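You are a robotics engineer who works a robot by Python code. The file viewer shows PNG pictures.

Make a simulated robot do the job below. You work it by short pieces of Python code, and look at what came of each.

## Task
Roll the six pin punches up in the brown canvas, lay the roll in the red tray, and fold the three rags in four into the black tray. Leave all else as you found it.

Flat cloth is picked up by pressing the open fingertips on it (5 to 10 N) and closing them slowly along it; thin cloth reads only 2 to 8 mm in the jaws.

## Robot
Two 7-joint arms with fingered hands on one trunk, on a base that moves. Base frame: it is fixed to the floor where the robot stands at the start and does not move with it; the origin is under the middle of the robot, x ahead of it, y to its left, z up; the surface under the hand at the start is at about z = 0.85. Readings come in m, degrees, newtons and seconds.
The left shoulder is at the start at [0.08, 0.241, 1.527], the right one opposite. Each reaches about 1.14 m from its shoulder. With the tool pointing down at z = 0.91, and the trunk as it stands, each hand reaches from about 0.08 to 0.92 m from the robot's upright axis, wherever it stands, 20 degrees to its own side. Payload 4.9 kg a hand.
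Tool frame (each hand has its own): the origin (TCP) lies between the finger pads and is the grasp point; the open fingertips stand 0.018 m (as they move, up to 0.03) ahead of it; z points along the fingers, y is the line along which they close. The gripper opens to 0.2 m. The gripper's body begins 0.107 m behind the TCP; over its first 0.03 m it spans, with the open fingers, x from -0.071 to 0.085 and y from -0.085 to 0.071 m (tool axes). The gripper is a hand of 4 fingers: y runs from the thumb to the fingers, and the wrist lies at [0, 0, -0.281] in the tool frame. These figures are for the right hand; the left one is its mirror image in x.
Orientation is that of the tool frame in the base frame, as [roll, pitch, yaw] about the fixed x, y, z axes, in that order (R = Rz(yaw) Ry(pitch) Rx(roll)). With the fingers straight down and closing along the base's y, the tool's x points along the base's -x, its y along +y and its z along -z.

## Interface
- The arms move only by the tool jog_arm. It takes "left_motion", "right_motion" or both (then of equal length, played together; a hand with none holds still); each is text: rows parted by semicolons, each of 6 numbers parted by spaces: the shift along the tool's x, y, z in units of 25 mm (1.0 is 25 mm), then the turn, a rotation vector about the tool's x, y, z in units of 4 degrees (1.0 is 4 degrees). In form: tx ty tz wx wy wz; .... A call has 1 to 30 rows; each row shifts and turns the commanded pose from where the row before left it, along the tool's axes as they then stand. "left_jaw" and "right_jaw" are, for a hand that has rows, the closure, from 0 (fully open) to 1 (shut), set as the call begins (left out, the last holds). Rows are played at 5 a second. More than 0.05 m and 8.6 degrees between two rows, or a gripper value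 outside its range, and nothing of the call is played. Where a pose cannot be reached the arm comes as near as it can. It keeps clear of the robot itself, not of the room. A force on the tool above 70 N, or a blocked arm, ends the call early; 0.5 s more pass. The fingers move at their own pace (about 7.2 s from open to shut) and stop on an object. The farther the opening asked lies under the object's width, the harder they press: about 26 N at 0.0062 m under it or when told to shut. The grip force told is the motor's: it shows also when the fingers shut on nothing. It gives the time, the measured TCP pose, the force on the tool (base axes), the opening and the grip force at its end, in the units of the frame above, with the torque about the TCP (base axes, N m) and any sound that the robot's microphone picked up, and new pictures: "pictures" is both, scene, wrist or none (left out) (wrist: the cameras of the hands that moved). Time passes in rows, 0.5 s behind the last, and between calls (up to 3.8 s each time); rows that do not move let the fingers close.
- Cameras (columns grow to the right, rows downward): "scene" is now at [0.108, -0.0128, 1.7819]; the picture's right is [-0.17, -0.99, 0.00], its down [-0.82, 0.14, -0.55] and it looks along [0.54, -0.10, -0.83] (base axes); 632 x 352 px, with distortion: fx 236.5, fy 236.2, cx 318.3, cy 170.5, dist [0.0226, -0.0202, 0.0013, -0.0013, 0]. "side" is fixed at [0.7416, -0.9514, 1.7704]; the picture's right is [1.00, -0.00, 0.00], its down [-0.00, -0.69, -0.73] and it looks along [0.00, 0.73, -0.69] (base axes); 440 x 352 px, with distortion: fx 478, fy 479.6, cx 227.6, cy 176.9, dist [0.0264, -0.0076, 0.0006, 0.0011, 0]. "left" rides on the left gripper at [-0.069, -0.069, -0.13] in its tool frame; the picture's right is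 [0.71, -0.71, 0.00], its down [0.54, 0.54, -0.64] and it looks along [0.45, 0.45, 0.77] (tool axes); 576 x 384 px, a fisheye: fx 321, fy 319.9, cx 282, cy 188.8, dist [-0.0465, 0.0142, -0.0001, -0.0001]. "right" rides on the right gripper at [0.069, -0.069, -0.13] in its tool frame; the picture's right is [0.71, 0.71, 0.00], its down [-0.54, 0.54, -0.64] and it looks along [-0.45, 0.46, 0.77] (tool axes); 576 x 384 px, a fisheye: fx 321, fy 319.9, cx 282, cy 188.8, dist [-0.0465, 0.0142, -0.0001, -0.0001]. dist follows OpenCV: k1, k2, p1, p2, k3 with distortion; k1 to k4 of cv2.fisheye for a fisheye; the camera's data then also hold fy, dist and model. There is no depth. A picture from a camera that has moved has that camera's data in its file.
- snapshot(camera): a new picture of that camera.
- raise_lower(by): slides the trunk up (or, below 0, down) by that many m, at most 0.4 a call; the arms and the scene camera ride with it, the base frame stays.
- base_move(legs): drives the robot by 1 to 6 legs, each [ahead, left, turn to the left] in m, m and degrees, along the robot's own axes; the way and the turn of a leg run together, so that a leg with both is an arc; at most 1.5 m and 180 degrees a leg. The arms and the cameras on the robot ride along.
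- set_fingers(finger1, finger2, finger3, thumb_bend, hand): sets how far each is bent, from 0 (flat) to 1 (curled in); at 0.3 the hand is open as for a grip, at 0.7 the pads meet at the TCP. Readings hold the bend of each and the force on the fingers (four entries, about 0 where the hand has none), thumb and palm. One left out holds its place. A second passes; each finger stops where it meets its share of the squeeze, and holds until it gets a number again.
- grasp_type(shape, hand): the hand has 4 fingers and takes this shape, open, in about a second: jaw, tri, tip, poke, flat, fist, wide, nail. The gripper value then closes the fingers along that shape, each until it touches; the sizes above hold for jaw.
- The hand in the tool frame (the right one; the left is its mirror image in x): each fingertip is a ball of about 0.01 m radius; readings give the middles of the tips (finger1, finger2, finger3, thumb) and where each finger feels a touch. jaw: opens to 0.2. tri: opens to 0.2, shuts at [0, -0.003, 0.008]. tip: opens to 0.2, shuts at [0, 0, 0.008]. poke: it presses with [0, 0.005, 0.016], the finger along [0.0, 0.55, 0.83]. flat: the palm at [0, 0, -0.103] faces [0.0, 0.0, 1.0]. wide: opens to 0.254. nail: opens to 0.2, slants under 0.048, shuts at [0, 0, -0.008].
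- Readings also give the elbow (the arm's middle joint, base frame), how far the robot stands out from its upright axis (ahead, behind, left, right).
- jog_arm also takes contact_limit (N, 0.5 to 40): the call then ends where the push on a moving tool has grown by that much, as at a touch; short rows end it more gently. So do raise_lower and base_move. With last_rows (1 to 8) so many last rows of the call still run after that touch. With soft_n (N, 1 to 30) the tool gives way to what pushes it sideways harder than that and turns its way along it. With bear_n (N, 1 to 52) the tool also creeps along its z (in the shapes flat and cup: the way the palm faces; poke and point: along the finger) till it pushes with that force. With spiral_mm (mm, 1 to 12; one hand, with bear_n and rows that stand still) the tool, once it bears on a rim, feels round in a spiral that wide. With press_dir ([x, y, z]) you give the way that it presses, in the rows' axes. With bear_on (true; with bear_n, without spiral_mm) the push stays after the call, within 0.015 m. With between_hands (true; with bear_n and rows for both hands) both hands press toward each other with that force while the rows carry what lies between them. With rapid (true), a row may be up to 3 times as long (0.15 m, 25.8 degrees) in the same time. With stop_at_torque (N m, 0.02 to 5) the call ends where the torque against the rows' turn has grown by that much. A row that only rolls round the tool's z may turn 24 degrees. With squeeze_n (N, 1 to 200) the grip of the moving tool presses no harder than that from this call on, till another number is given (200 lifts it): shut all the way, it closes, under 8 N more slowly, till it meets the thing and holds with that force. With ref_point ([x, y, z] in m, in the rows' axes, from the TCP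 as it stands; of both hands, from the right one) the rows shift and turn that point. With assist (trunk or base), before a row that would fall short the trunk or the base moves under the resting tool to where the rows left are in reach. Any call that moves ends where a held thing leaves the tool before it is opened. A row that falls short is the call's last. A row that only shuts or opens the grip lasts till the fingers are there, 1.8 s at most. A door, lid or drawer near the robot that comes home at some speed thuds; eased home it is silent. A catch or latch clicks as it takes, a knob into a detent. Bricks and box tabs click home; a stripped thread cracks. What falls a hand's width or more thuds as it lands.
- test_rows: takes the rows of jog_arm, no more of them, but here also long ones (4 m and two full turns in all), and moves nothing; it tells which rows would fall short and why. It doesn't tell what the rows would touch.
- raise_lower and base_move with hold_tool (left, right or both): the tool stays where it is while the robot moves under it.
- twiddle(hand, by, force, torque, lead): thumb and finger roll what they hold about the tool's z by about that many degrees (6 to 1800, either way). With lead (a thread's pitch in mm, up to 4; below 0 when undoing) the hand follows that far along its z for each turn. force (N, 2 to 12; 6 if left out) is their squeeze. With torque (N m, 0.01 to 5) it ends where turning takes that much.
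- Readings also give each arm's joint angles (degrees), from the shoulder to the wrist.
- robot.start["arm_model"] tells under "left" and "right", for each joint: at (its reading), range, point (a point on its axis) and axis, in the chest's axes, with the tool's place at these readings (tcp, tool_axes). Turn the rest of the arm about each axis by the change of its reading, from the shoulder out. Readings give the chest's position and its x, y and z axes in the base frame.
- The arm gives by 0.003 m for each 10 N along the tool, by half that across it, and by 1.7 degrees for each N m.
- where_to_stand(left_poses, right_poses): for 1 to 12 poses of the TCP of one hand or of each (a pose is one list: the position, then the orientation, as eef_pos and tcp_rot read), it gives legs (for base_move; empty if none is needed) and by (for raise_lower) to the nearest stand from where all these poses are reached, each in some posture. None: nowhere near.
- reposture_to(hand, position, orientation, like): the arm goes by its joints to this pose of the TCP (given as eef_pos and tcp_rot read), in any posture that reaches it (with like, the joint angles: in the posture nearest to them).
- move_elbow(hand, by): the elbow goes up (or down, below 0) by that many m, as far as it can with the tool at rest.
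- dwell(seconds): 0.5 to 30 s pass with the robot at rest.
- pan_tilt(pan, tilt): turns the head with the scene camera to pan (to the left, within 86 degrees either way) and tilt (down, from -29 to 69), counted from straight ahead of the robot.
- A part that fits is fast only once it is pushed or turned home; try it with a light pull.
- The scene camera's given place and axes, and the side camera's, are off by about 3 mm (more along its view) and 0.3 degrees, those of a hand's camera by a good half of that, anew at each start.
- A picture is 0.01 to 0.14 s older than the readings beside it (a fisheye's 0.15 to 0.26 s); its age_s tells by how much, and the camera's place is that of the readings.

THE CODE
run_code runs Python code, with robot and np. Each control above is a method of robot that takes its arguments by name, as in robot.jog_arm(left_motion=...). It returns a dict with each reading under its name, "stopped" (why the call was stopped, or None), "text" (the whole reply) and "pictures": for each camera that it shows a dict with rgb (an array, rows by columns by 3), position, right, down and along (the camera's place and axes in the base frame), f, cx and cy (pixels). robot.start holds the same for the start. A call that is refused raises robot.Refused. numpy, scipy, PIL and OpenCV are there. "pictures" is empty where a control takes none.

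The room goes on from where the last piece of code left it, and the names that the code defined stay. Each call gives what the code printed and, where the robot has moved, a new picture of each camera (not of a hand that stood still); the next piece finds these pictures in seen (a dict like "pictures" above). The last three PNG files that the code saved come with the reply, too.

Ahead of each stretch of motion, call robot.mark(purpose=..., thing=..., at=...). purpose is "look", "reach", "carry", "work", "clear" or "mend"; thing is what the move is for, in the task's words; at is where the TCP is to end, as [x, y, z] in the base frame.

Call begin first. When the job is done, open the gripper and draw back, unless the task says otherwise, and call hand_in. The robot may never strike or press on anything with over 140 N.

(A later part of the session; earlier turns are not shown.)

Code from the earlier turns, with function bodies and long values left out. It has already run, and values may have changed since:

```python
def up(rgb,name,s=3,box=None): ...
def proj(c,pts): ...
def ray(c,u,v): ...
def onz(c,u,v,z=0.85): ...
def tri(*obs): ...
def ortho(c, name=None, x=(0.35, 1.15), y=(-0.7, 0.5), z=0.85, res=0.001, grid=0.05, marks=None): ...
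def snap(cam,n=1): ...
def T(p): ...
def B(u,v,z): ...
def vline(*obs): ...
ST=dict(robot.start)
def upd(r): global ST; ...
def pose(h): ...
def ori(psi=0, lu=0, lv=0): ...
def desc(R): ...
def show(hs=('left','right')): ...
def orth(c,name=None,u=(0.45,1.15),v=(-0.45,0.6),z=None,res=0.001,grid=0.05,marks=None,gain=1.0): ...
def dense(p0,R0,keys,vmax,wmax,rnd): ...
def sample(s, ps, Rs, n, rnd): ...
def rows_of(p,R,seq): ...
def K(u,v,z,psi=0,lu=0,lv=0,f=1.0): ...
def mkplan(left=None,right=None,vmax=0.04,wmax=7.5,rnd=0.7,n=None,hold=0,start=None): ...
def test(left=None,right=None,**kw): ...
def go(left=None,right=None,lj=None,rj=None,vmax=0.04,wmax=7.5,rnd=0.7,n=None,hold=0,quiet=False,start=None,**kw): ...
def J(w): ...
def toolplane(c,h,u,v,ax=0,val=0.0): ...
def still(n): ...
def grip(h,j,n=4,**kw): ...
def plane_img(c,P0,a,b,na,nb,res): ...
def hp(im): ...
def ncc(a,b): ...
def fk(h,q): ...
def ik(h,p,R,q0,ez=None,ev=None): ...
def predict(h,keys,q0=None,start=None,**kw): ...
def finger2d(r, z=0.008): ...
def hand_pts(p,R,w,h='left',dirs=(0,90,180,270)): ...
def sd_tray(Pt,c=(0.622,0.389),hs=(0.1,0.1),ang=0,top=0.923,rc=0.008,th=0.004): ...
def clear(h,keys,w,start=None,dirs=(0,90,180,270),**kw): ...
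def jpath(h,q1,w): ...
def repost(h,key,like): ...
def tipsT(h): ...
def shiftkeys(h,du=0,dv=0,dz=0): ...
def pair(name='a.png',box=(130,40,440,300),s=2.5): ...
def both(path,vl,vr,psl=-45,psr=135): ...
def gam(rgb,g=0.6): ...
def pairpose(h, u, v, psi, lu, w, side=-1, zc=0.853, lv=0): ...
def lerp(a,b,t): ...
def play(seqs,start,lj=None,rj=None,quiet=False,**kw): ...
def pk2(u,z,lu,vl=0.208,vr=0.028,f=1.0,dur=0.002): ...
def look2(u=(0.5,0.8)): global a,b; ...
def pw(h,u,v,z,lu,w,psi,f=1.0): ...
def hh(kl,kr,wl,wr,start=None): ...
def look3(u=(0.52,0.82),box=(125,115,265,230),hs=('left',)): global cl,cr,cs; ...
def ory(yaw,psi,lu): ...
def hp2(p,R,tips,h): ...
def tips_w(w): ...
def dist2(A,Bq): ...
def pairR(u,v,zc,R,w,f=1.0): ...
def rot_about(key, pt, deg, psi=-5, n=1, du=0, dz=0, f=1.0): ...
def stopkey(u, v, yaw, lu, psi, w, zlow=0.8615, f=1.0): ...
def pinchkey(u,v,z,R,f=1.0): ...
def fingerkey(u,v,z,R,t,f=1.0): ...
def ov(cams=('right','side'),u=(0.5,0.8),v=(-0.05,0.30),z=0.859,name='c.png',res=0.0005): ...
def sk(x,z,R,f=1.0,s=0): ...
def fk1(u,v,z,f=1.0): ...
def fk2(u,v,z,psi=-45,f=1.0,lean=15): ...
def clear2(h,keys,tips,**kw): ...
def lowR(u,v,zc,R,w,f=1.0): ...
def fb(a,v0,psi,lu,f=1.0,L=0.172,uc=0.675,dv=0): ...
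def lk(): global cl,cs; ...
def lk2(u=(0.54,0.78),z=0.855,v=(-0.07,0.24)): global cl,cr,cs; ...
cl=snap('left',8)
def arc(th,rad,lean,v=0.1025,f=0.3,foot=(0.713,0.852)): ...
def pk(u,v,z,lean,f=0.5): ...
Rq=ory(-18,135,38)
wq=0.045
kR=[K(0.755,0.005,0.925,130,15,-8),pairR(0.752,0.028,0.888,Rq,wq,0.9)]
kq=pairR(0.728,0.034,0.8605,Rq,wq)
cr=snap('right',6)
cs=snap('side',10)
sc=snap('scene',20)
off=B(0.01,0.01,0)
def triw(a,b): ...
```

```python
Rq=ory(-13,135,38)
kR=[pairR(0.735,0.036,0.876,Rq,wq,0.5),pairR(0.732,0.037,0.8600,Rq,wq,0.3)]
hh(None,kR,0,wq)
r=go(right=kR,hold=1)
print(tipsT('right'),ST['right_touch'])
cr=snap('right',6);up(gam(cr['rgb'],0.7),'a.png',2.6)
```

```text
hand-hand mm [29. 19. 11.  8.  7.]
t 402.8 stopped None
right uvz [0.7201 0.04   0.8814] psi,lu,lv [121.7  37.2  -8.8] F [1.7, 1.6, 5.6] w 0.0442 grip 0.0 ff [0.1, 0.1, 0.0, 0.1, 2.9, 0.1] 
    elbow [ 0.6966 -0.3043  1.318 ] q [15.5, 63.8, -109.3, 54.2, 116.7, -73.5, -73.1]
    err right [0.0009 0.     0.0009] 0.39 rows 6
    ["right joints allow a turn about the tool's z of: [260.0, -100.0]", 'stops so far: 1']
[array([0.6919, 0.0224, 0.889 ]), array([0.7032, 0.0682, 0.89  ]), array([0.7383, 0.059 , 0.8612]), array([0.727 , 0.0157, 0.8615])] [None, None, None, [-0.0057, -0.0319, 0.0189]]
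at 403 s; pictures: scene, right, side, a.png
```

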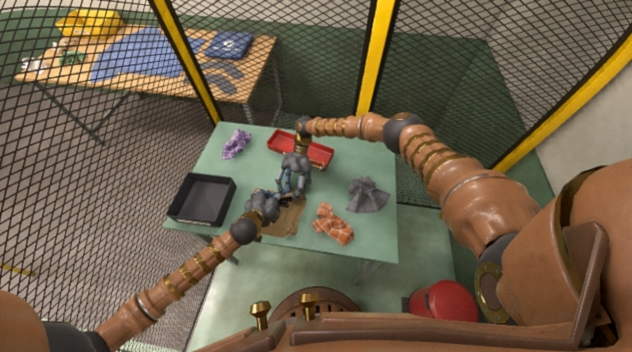

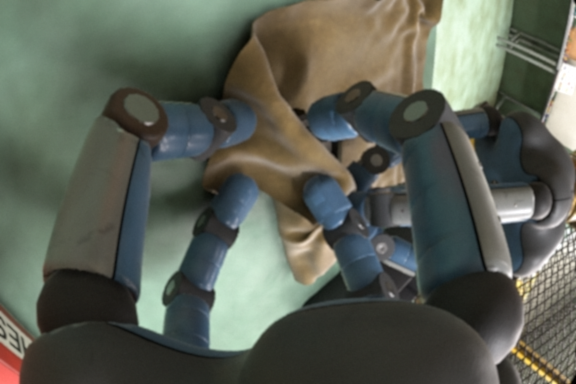

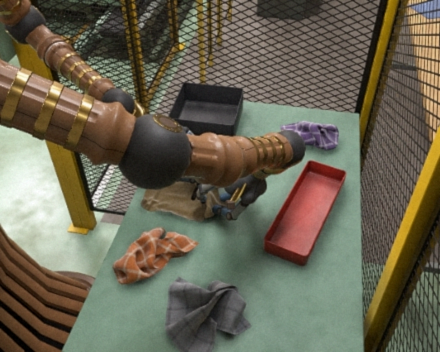

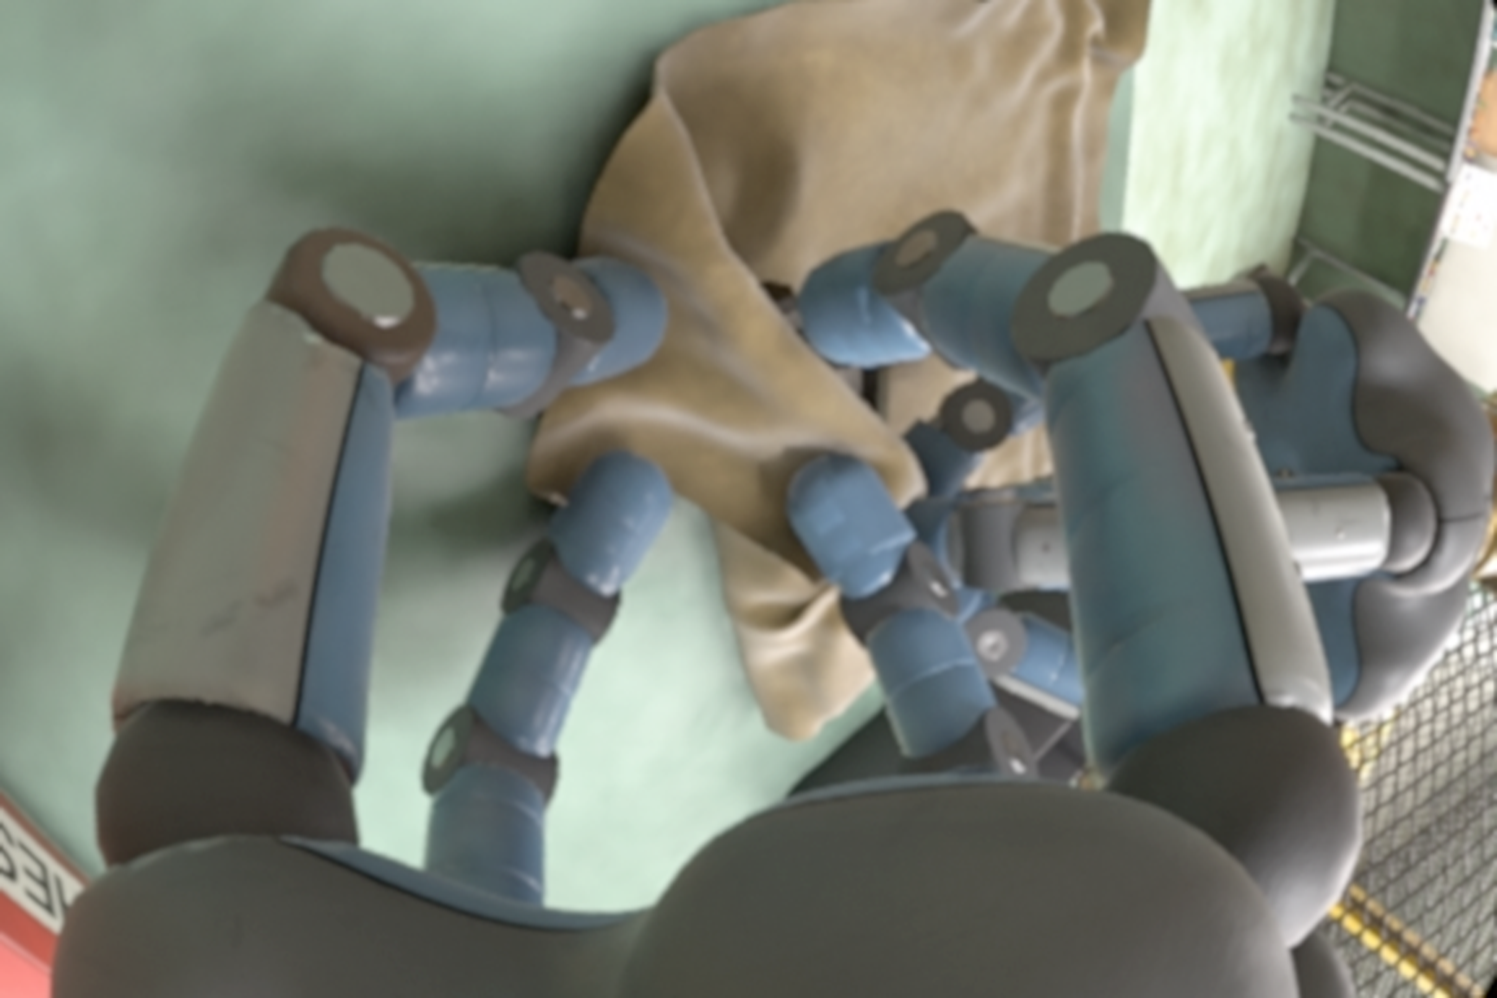

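```python
k0=kR[-1];k1=pairR(0.733,0.037,0.8600,Rq,0.002)
d=k1[0]-k0[0];dl=Rq.inv().apply(d)/0.025/8
rows='; '.join(['%.4f %.4f %.4f 0 0 0'%tuple(dl)]*8+['0 0 0 0 0 0']*3)
robot.mark(purpose='work',thing='brown canvas',at=list(map(float,k1[0])))
r=upd(robot.jog_arm(right_motion=rows,right_jaw=1.0));show(('right','left'));print(ST['right_fingertips'],tipsT('right'))
cr=snap('right',6);up(gam(cr['rgb'],0.7),'a.png',2.6)
```

```text
t 405.3 stopped None
right uvz [0.7329 0.0379 0.8725] psi,lu,lv [121.8  37.1  -9.1] F [1.5, 2.1, 4.7] w 0.0 grip 25.9 ff [0.1, 0.0, 0.0, 0.0, 0.0, 0.0] 
    elbow [ 0.6915 -0.2931  1.312 ] q [13.8, 62.8, -108.0, 49.3, 116.8, -74.9, -76.2]
left uvz [0.6688 0.1076 0.8934] psi,lu,lv [-47.  -47.9   1.7] F [-1.5, -1.5, -0.7] w 0.0 grip 26.1 ff [0.1, 0.1, 0.0, 0.0, 0.0, 0.0] 
    elbow [0.117  0.3404 1.153 ] q [87.3, 37.0, -137.3, 114.1, -10.1, -48.4, 3.8]
[[0.0135, 0.0023, 0.0099], [0.0013, 0.0124, 0.0132], [-0.0079, 0.0031, 0.0107], [0.0005, -0.0093, 0.0082]] [array([0.7166, 0.0336, 0.8716]), array([0.7194, 0.0492, 0.8682]), array([0.7309, 0.0464, 0.862 ]), array([0.7312, 0.0312, 0.8622])]
at 406 s; pictures: scene, right, side, a.png
```

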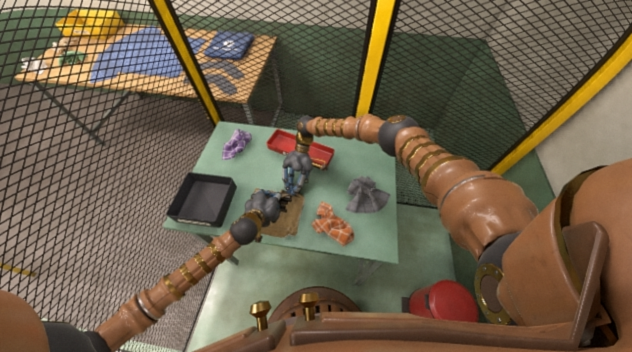

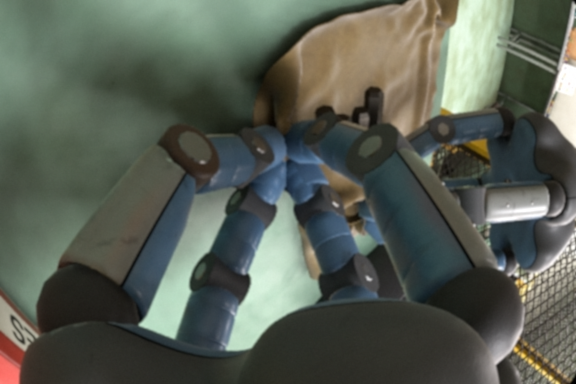

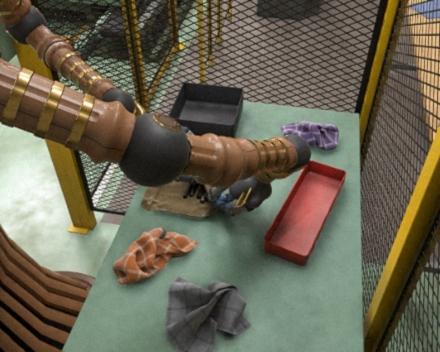

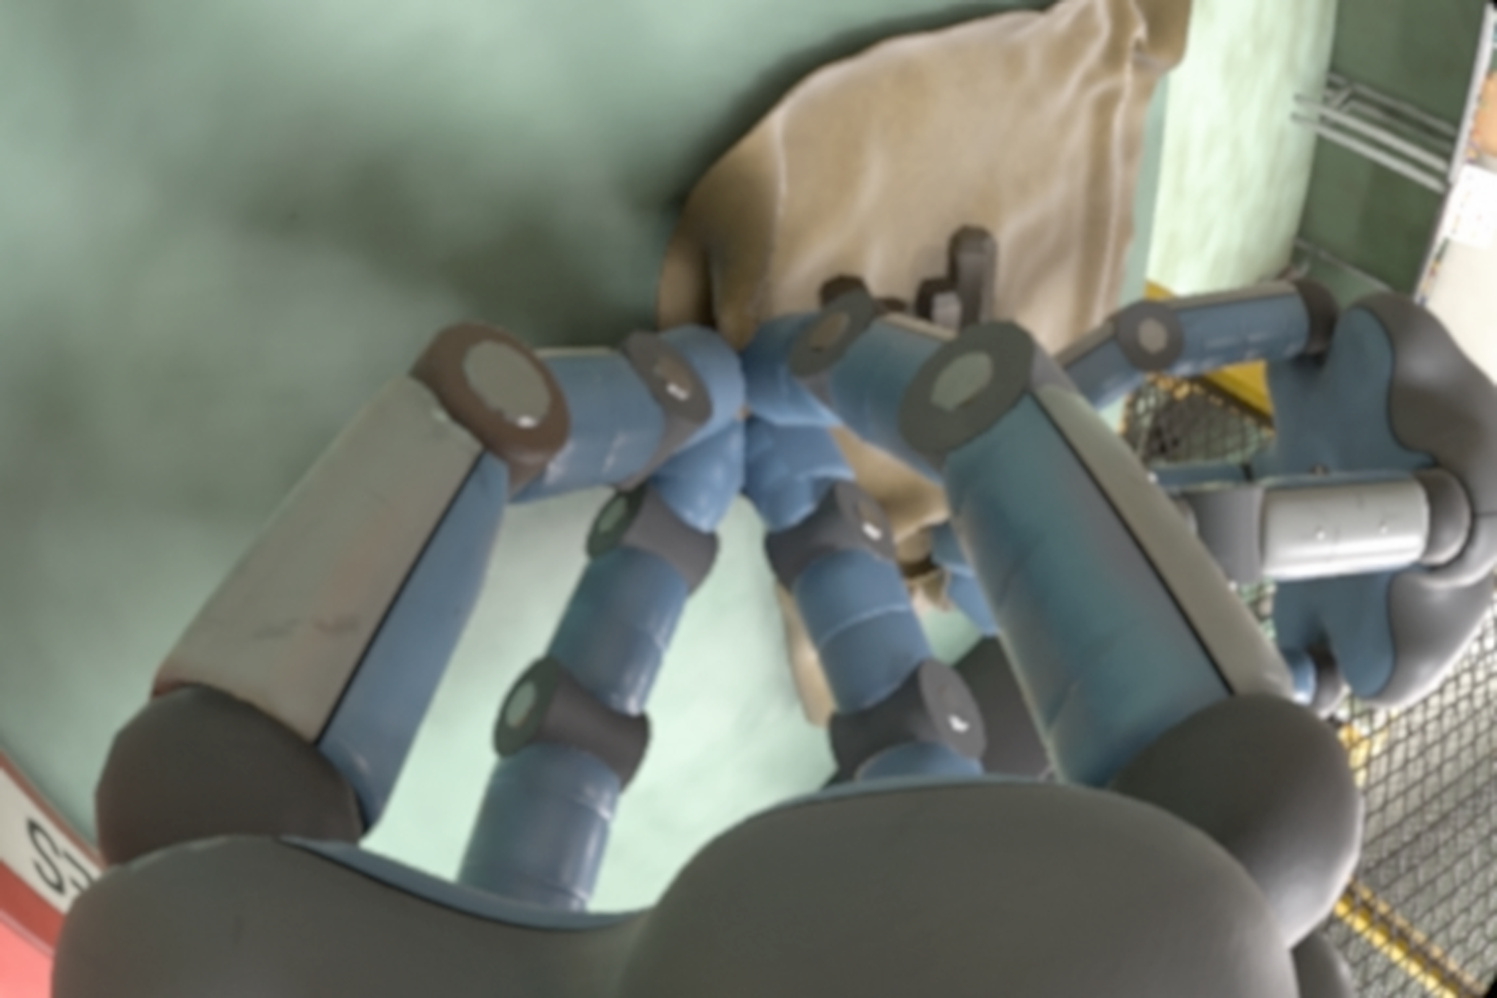

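```python
kR=[pinchkey(0.727,0.037,0.880,Rq,0.4),pinchkey(0.718,0.033,0.900,ori(122,22,-18),0.8),pinchkey(0.697,0.028,0.906,ori(125,2,-28),0.8),pinchkey(0.675,0.025,0.896,ori(128,-18,-33),0.8)]
st={'right':k1[:2]}
hh(None,kR,0,0,st);predict('right',kR,start=st);clear('right',kR,0,start=st)
pLc=np.array([0.675,0.1065,0.889])
for k in kR:
    c=T(k[0]+k[1].apply([0,0,0.008]));print(c.round(3),np.linalg.norm(c-pLc).round(3),np.hypot(c[0]-0.712,c[2]-0.852).round(3))
```

```text
hand-hand mm [39. 38. 35. 31. 24. 16.  8.  3.  1.  0.  4. 11. 15.]
right pred elbow v range -0.5287 -0.2894 end [ 0.6005 -0.5287  1.2381] q [  53.   53. -126.  113.   14.  -49.  -20.] maxerr 0.0
right clearance mm black,red,table,lfence,bfence [200.   56.5   4.3 474.4 261. ] at rows [0 0 0 0 0]
[0.727 0.037 0.88 ] 0.087 0.032
[0.718 0.033 0.9  ] 0.086 0.048
[0.697 0.028 0.906] 0.083 0.056
[0.675 0.025 0.896] 0.082 0.057
at 406 s; pictures: none, as the robot has not moved
```

```python
kR=[pinchkey(0.727,0.037,0.880,ori(122,35,-14),0.5),pinchkey(0.718,0.031,0.899,ori(124,20,-32),0.8),pinchkey(0.697,0.025,0.905,ori(127,2,-42),0.8),pinchkey(0.675,0.023,0.896,ori(130,-16,-42),0.8)]
hh(None,kR,0,0,st);predict('right',kR,start=st);clear('right',kR,0,start=st)
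```

```text
hand-hand mm [40. 40. 39. 37. 35. 31. 26. 21. 18. 16. 16. 19. 23. 25.]
right pred elbow v range -0.5627 -0.2954 end [ 0.5073 -0.5627  1.1842] q [  69.   43. -127.  111.   22.  -39.  -44.] maxerr 0.0
right clearance mm black,red,table,lfence,bfence [201.1  54.5   2.4 475.6 261.2] at rows [0 0 0 0 0]
at 406 s; pictures: none, as the robot has not moved
```

```python
robot.mark(purpose='work',thing='brown canvas',at=list(map(float,kR[-1][0])))
r=go(right=kR,start=st)
def lk3():
    global cl,cr,cs,sc
    cl=snap('left',4);cr=snap('right',4);up(np.hstack([gam(cl['rgb'],0.7),gam(cr['rgb'],0.7)]),'a.png',1.6)
    cs=snap('side',10);up(gam(cs['rgb'],0.7),'b.png',10,(135,140,255,235))
    sc=snap('scene',16);up(gam(sc['rgb'],0.7),'c.png',13,(235,170,330,245))
lk3();show(('left',))
```

```text
t 409.2 stopped None
right uvz [0.6733 0.0176 0.9026] psi,lu,lv [130. -16. -42.] F [3.6, -0.6, -2.0] w 0.0 grip 11.8 ff [0.0, 0.0, 0.0, 0.1, 0.0, 0.0] 
    elbow [ 0.5318 -0.566   1.201 ] q [66.1, 46.2, -127.8, 111.5, 18.3, -38.1, -37.0]
    err right [ 0.0003 -0.0001  0.0009] 0.03 rows 14
    ["right joints allow a turn about the tool's z of: [250.0, -220.0]", 'stops so far: 1']
t 409.2 stopped None
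left uvz [0.669  0.1068 0.8936] psi,lu,lv [-47.  -47.9   1.6] F [-2.0, -2.1, 0.1] w 0.0 grip 25.6 ff [0.1, 0.0, 0.0, 0.1, 0.0, 0.0] 
    elbow [0.118  0.3407 1.153 ] q [87.1, 36.9, -137.0, 113.9, -9.9, -48.3, 3.7]
at 409 s; pictures: scene, right, side, a.png, b.png, c.png
```

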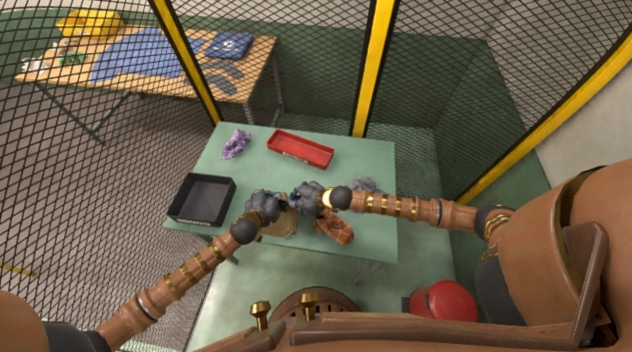

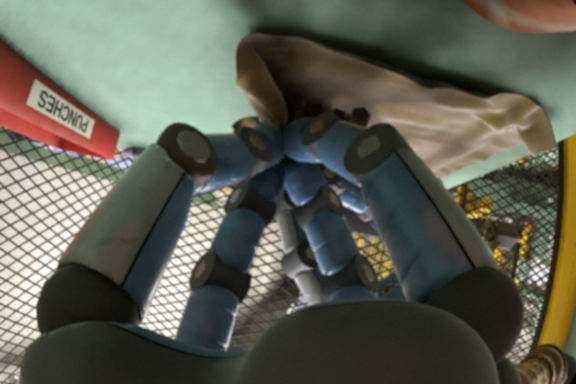

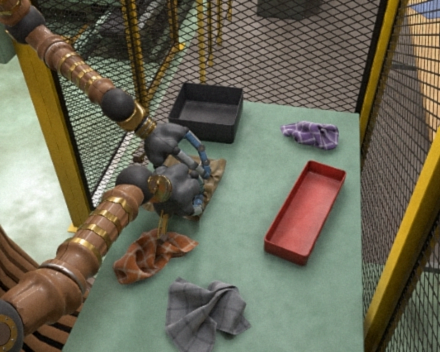

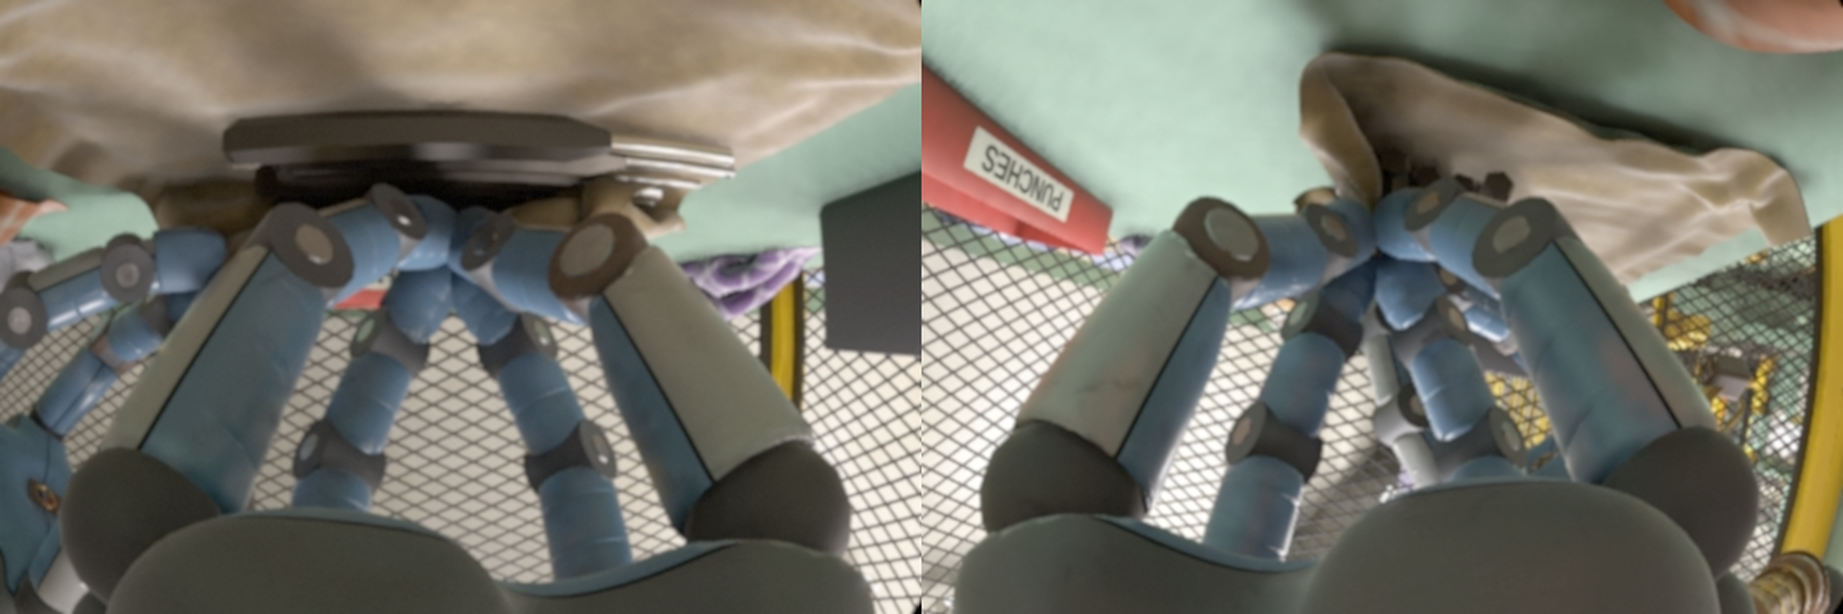

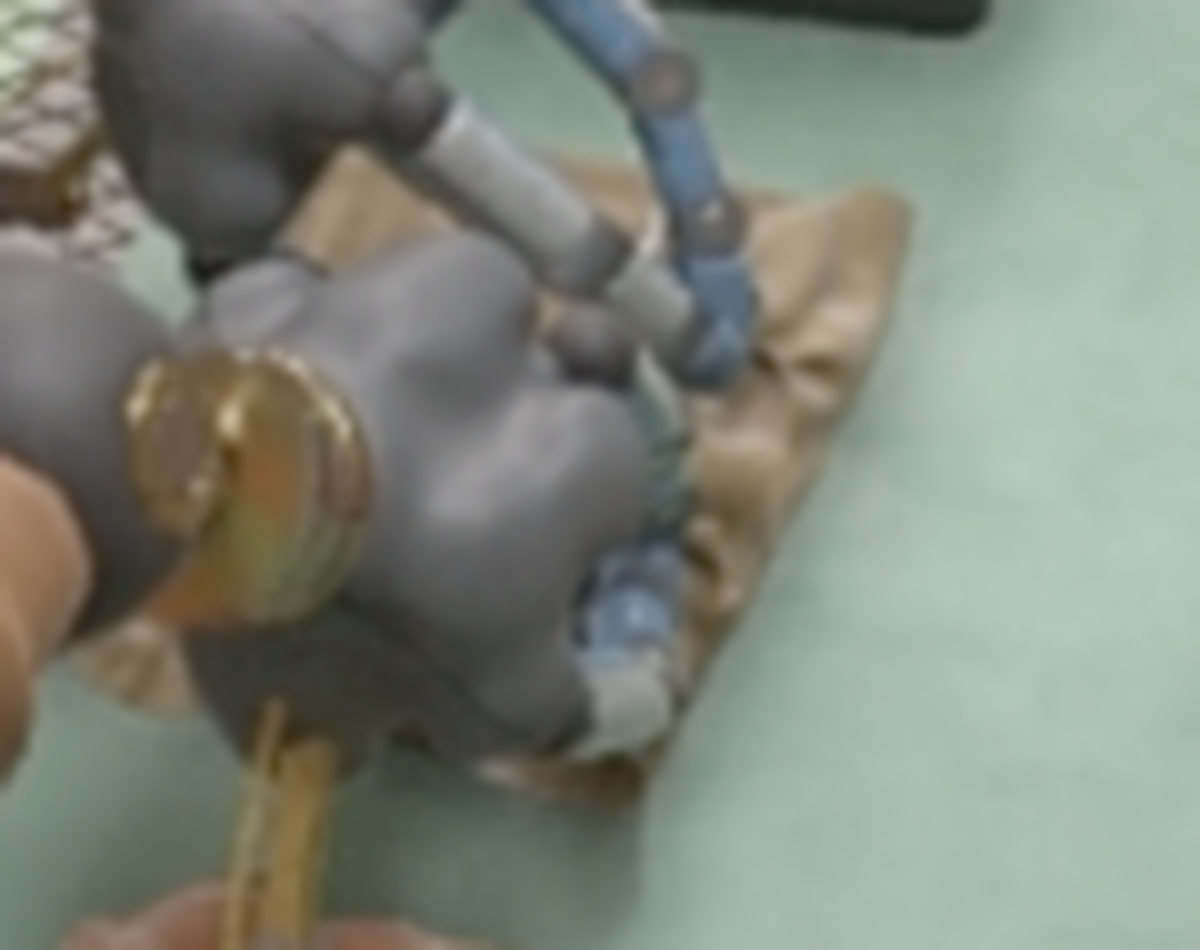

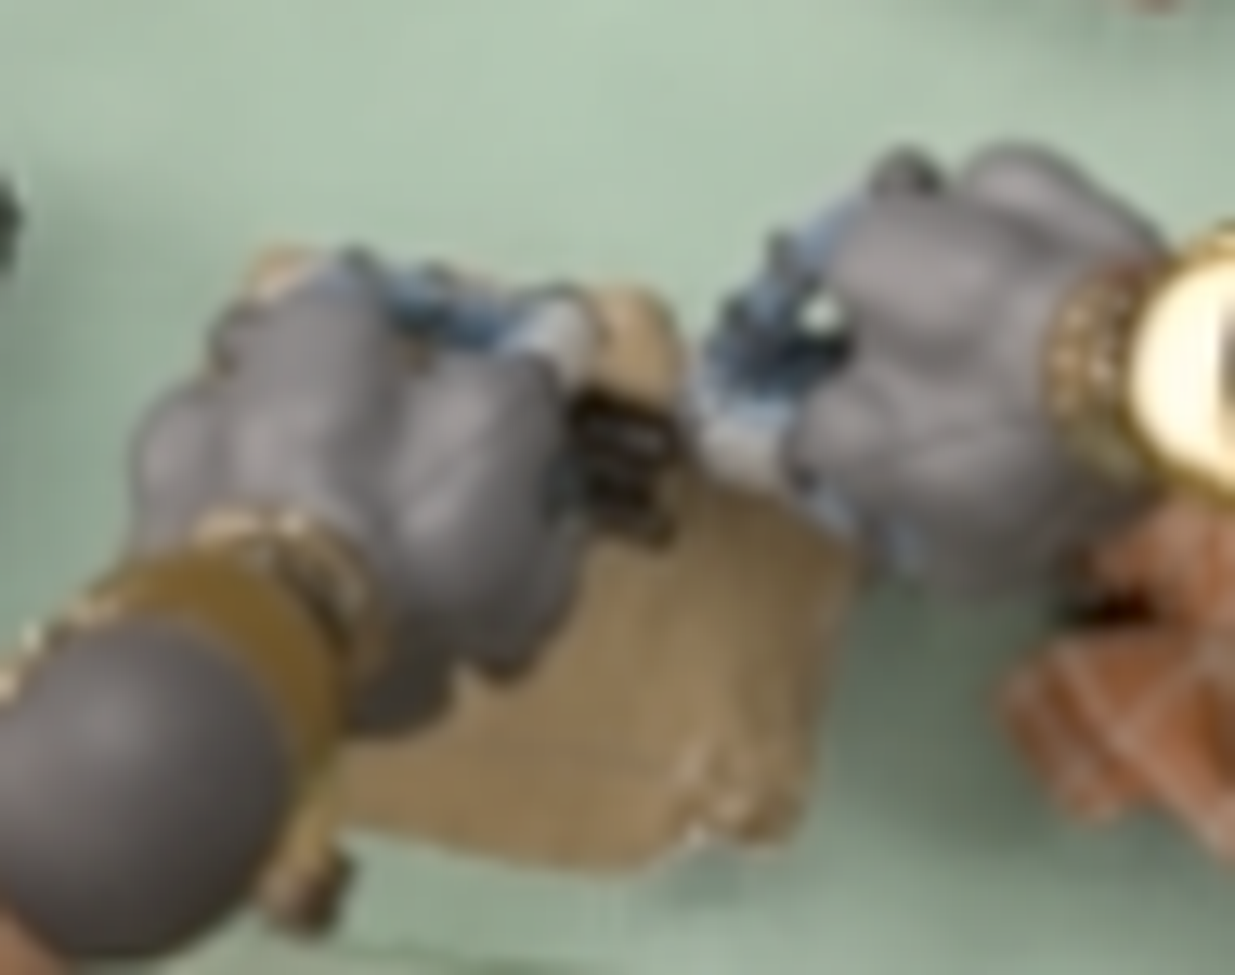

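```python
cr=snap('right',16);up(np.clip((cr['rgb']/255.)**0.5*290,0,255).astype(np.uint8),'a.png',7,(215,20,415,170))
cl=snap('left',16);up(np.clip((cl['rgb']/255.)**0.5*290,0,255).astype(np.uint8),'b.png',4,(80,40,480,190))
for nm,p in dict(Ahead=(360,115),B=(343,113),C=(318,108),D=(290,103)).items(): print(nm,T(onz(cr,p[0],p[1],0.8585)).round(4))
for nm,p in dict(Ahead=(141,85),Amid=(250,71),Apin=(456,97)).items(): print(nm,T(onz(cl,p[0],p[1],0.8585)).round(4),T(onz(cl,p[0],p[1],0.8525)).round(4))
```

```text
Ahead [0.6389 0.0373 0.8585]
B [0.649  0.0386 0.8585]
C [0.6638 0.0365 0.8585]
D [0.6804 0.0344 0.8585]
Ahead [0.6268 0.047  0.8585] [0.6412 0.0391 0.8525]
Amid [0.6219 0.0962 0.8585] [0.6357 0.0943 0.8525]
Apin [0.6423 0.1931 0.8585] [0.6586 0.2028 0.8525]
at 409 s; pictures: a.png, b.png
```

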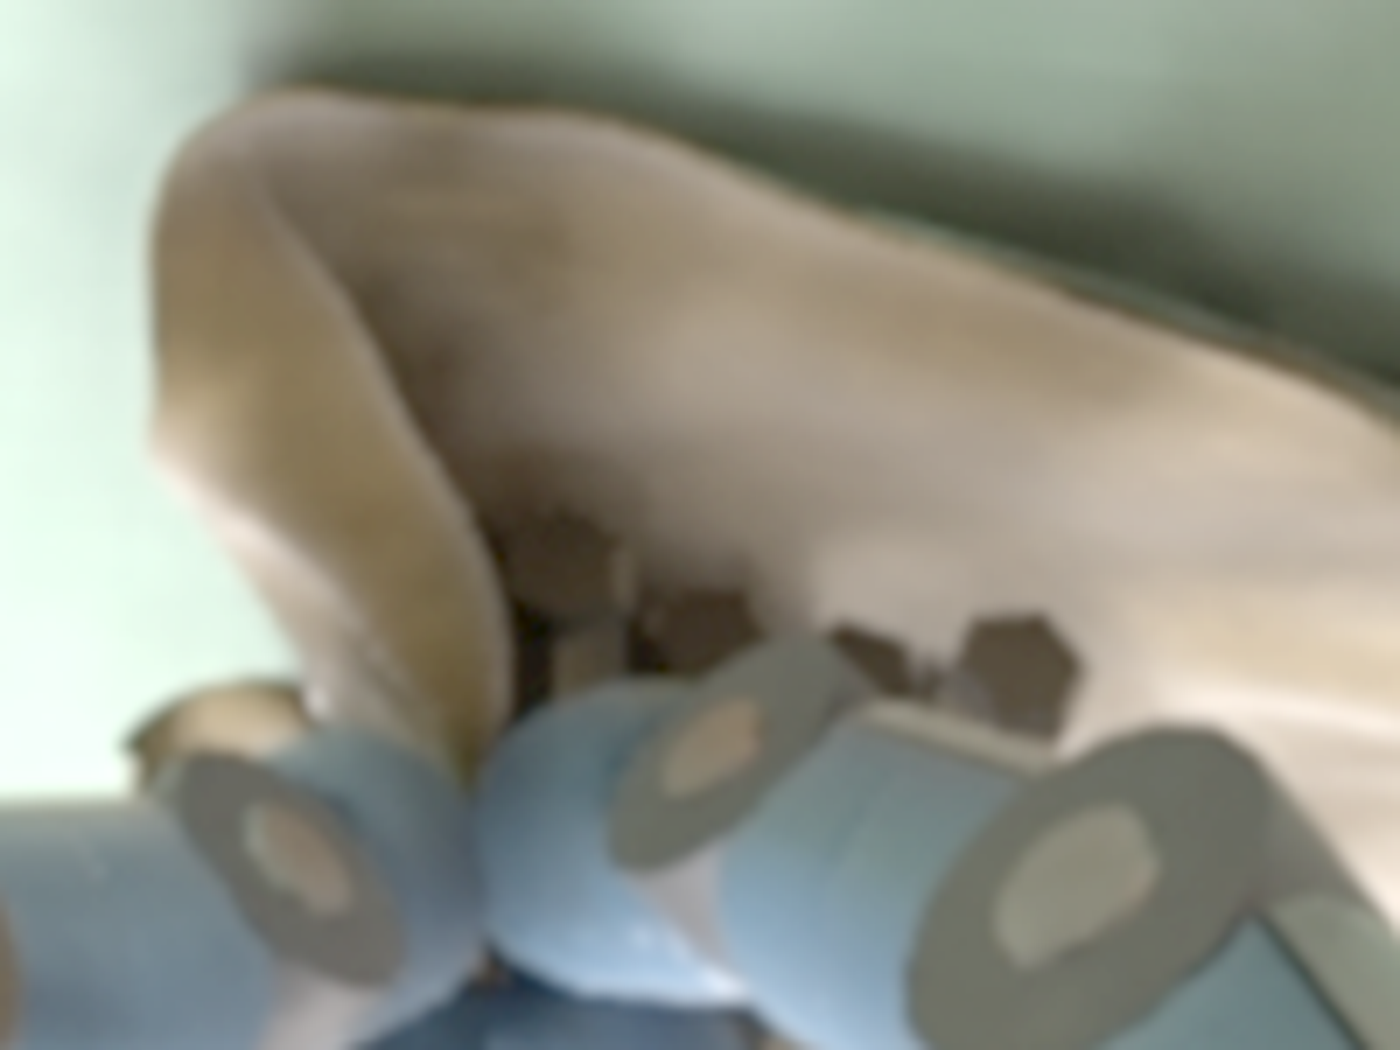

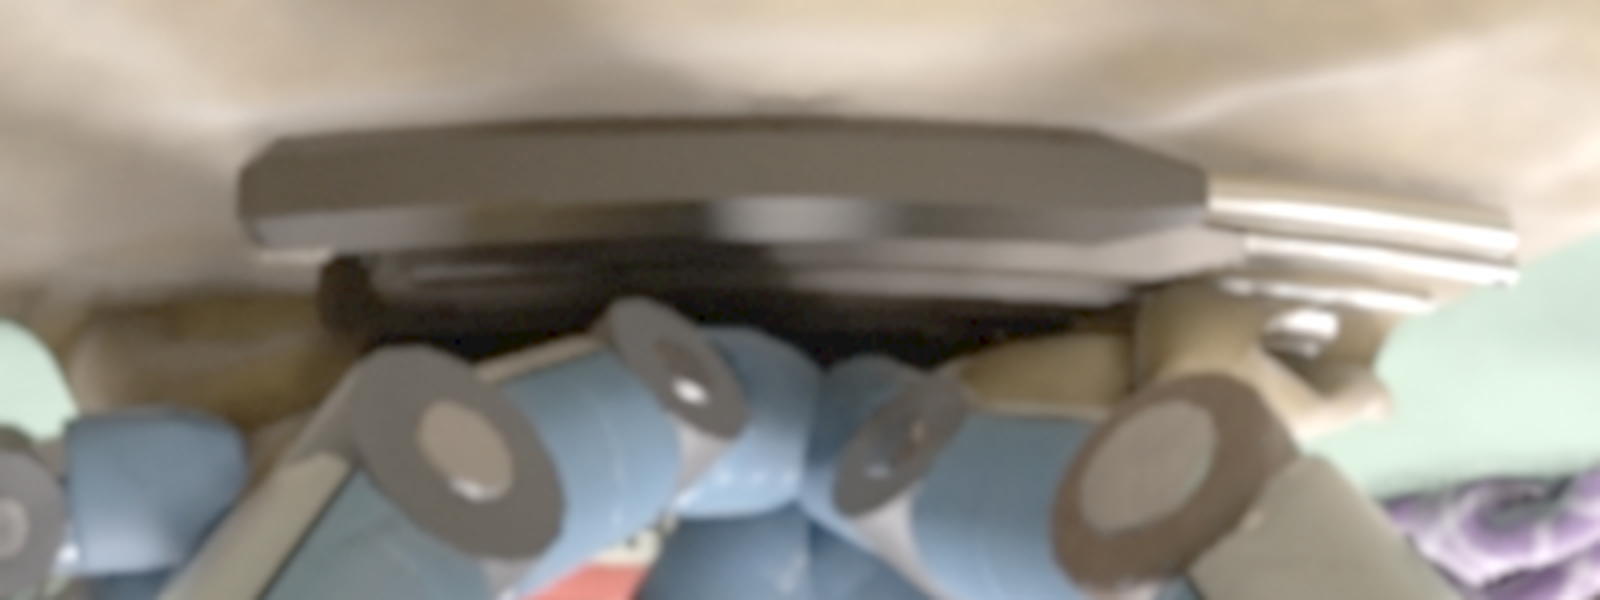

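```python
Rr2=ori(128,-26,-40)
kR1=[pinchkey(0.663,0.027,0.885,Rr2,0.5)]
hh(None,kR1,0,0.03);clear('right',kR1,0.03)
ws=0.010;Rs=ory(-3,45,-46)
kR2=[pinchkey(0.661,0.024,0.886,Rr2,0.05),pinchkey(0.645,-0.005,0.90,Rr2,0.8),K(0.60,-0.01,0.92,95,-35,-25),K(0.585,0.05,0.905,62,-43,-8),pairR(0.600,0.094,0.875,Rs,ws,0.9),pairR(0.612,0.095,0.8645,Rs,ws,0.4)]
kL2=[pk(0.675,0.1065,0.889,-48,0.003),pk(0.690,0.106,0.897,-25,0.9),pk(0.712,0.105,0.899,0,0.9),pk(0.724,0.105,0.897,15,0.9),pk(0.7241,0.105,0.897,15,0.0015)]
st={'right':kR1[-1][:2]}
hh(kL2,kR2,0,0.025,st);predict('right',kR2,start=st);clear('right',kR2,0.02,start=st);predict('left',kL2)
```

```text
hand-hand mm [21. 19. 12.  7.  4.]
right clearance mm black,red,table,lfence,bfence [2.276e+02 1.478e+02 5.000e-01 5.036e+02 4.118e+02] at rows [4 0 4 4 0]
hand-hand mm [ 7.  8. 11. 22. 30. 27. 21. 14.  7.  5. 12. 18. 17. 29. 46. 53. 61. 65.
 60. 58.]
right pred elbow v range -0.5767 -0.2947 end [ 0.303  -0.2947  1.0849] q [  88.   -4. -144.   91.  -47.  -84.   33.] maxerr 0.0
right clearance mm black,red,table,lfence,bfence [132.4 168.9   0.5 404.1 433.3] at rows [16  0 16 16  0]
left pred elbow v range 0.2867 0.3446 end [0.4316 0.2867 1.2333] q [ 23.  48. -81.  74.  54. -99. -16.] maxerr 0.0
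at 409 s; pictures: none, as the robot has not moved
```

```python
Rr2=ori(128,-20,-43)
kR1=[pinchkey(0.666,0.023,0.887,Rr2,0.5)]
hh(None,kR1,0,0.025);clear('right',kR1,0.025)
kR2=[pinchkey(0.665,0.021,0.888,Rr2,0.03),pinchkey(0.650,-0.012,0.905,Rr2,0.8),K(0.595,-0.035,0.925,95,-33,-27),K(0.570,0.03,0.912,62,-43,-10),pairR(0.595,0.092,0.878,Rs,ws,0.9),pairR(0.612,0.095,0.8645,Rs,ws,0.4)]
kL2=[pk(0.675,0.1065,0.889,-48,0.004),pk(0.690,0.106,0.897,-25,1.0),pk(0.712,0.105,0.899,0,1.0),pk(0.724,0.105,0.897,15,1.0),pk(0.7241,0.105,0.897,15,0.0006)]
st={'right':kR1[-1][:2]}
hh(kL2,kR2,0,0.025,st);clear('right',kR2,0.02,start=st);r=test(left=kL2,right=kR2,start=st)
```

```text
hand-hand mm [23. 20. 17.]
right clearance mm black,red,table,lfence,bfence [236.9 149.7   7.  512.9 413.9] at rows [2 0 2 2 0]
hand-hand mm [17. 18. 21. 33. 43. 44. 37. 37. 44. 52. 56. 60. 72. 84. 85. 79. 72. 67.
 61. 58.]
right clearance mm black,red,table,lfence,bfence [132.4 159.7   0.5 404.1 424.9] at rows [17  0 17 17  0]
20 rows: every row is in reach
left fingertips at the last pose, as now bent (base frame): [[0.722, -0.031, 0.898], [0.738, -0.035, 0.895], [0.74, -0.021, 0.896], [0.727, -0.019, 0.898]]
right fingertips at the last pose, as now bent (base frame): [[0.628, -0.01, 0.874], [0.64, -0.014, 0.885], [0.637, -0.027, 0.884], [0.625, -0.027, 0.877]]
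at 409 s; pictures: scene, side
```

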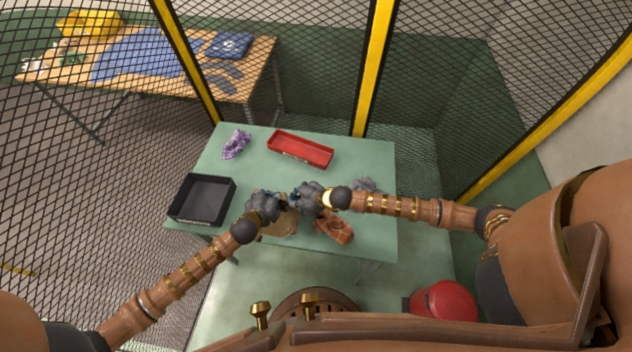

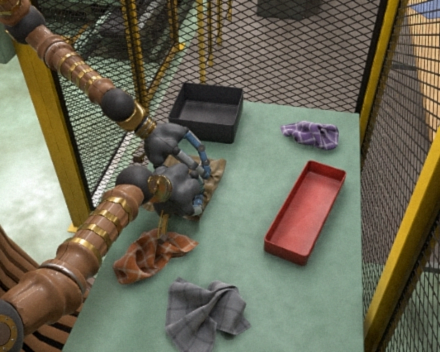

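```python
robot.mark(purpose='clear',thing='brown canvas',at=list(map(float,kR2[1][0])))
r=go(right=kR1,quiet=True)
r=go(right=[pinchkey(0.665,0.021,0.888,Rr2,0.018),pinchkey(0.648,-0.014,0.906,Rr2,0.7)],rj=J(0.026))
lk3()
```

```text
t 414.5 stopped None
right uvz [ 0.646  -0.0194  0.9118] psi,lu,lv [127.9 -20.  -43.2] F [0.8, -1.1, -1.8] w 0.0257 grip 0.0 ff [0.0, 0.0, 0.0, 0.1, 0.0, 0.0] 
    elbow [ 0.482  -0.6056  1.196 ] q [77.4, 46.0, -136.3, 117.4, 8.8, -37.4, -33.8]
    err right [ 0.0005 -0.0001  0.0004] 0.2 rows 7
    ["right joints allow a turn about the tool's z of: [240.0, -210.0]", 'stops so far: 1']
at 414 s; pictures: scene, right, side, a.png, b.png, c.png
```

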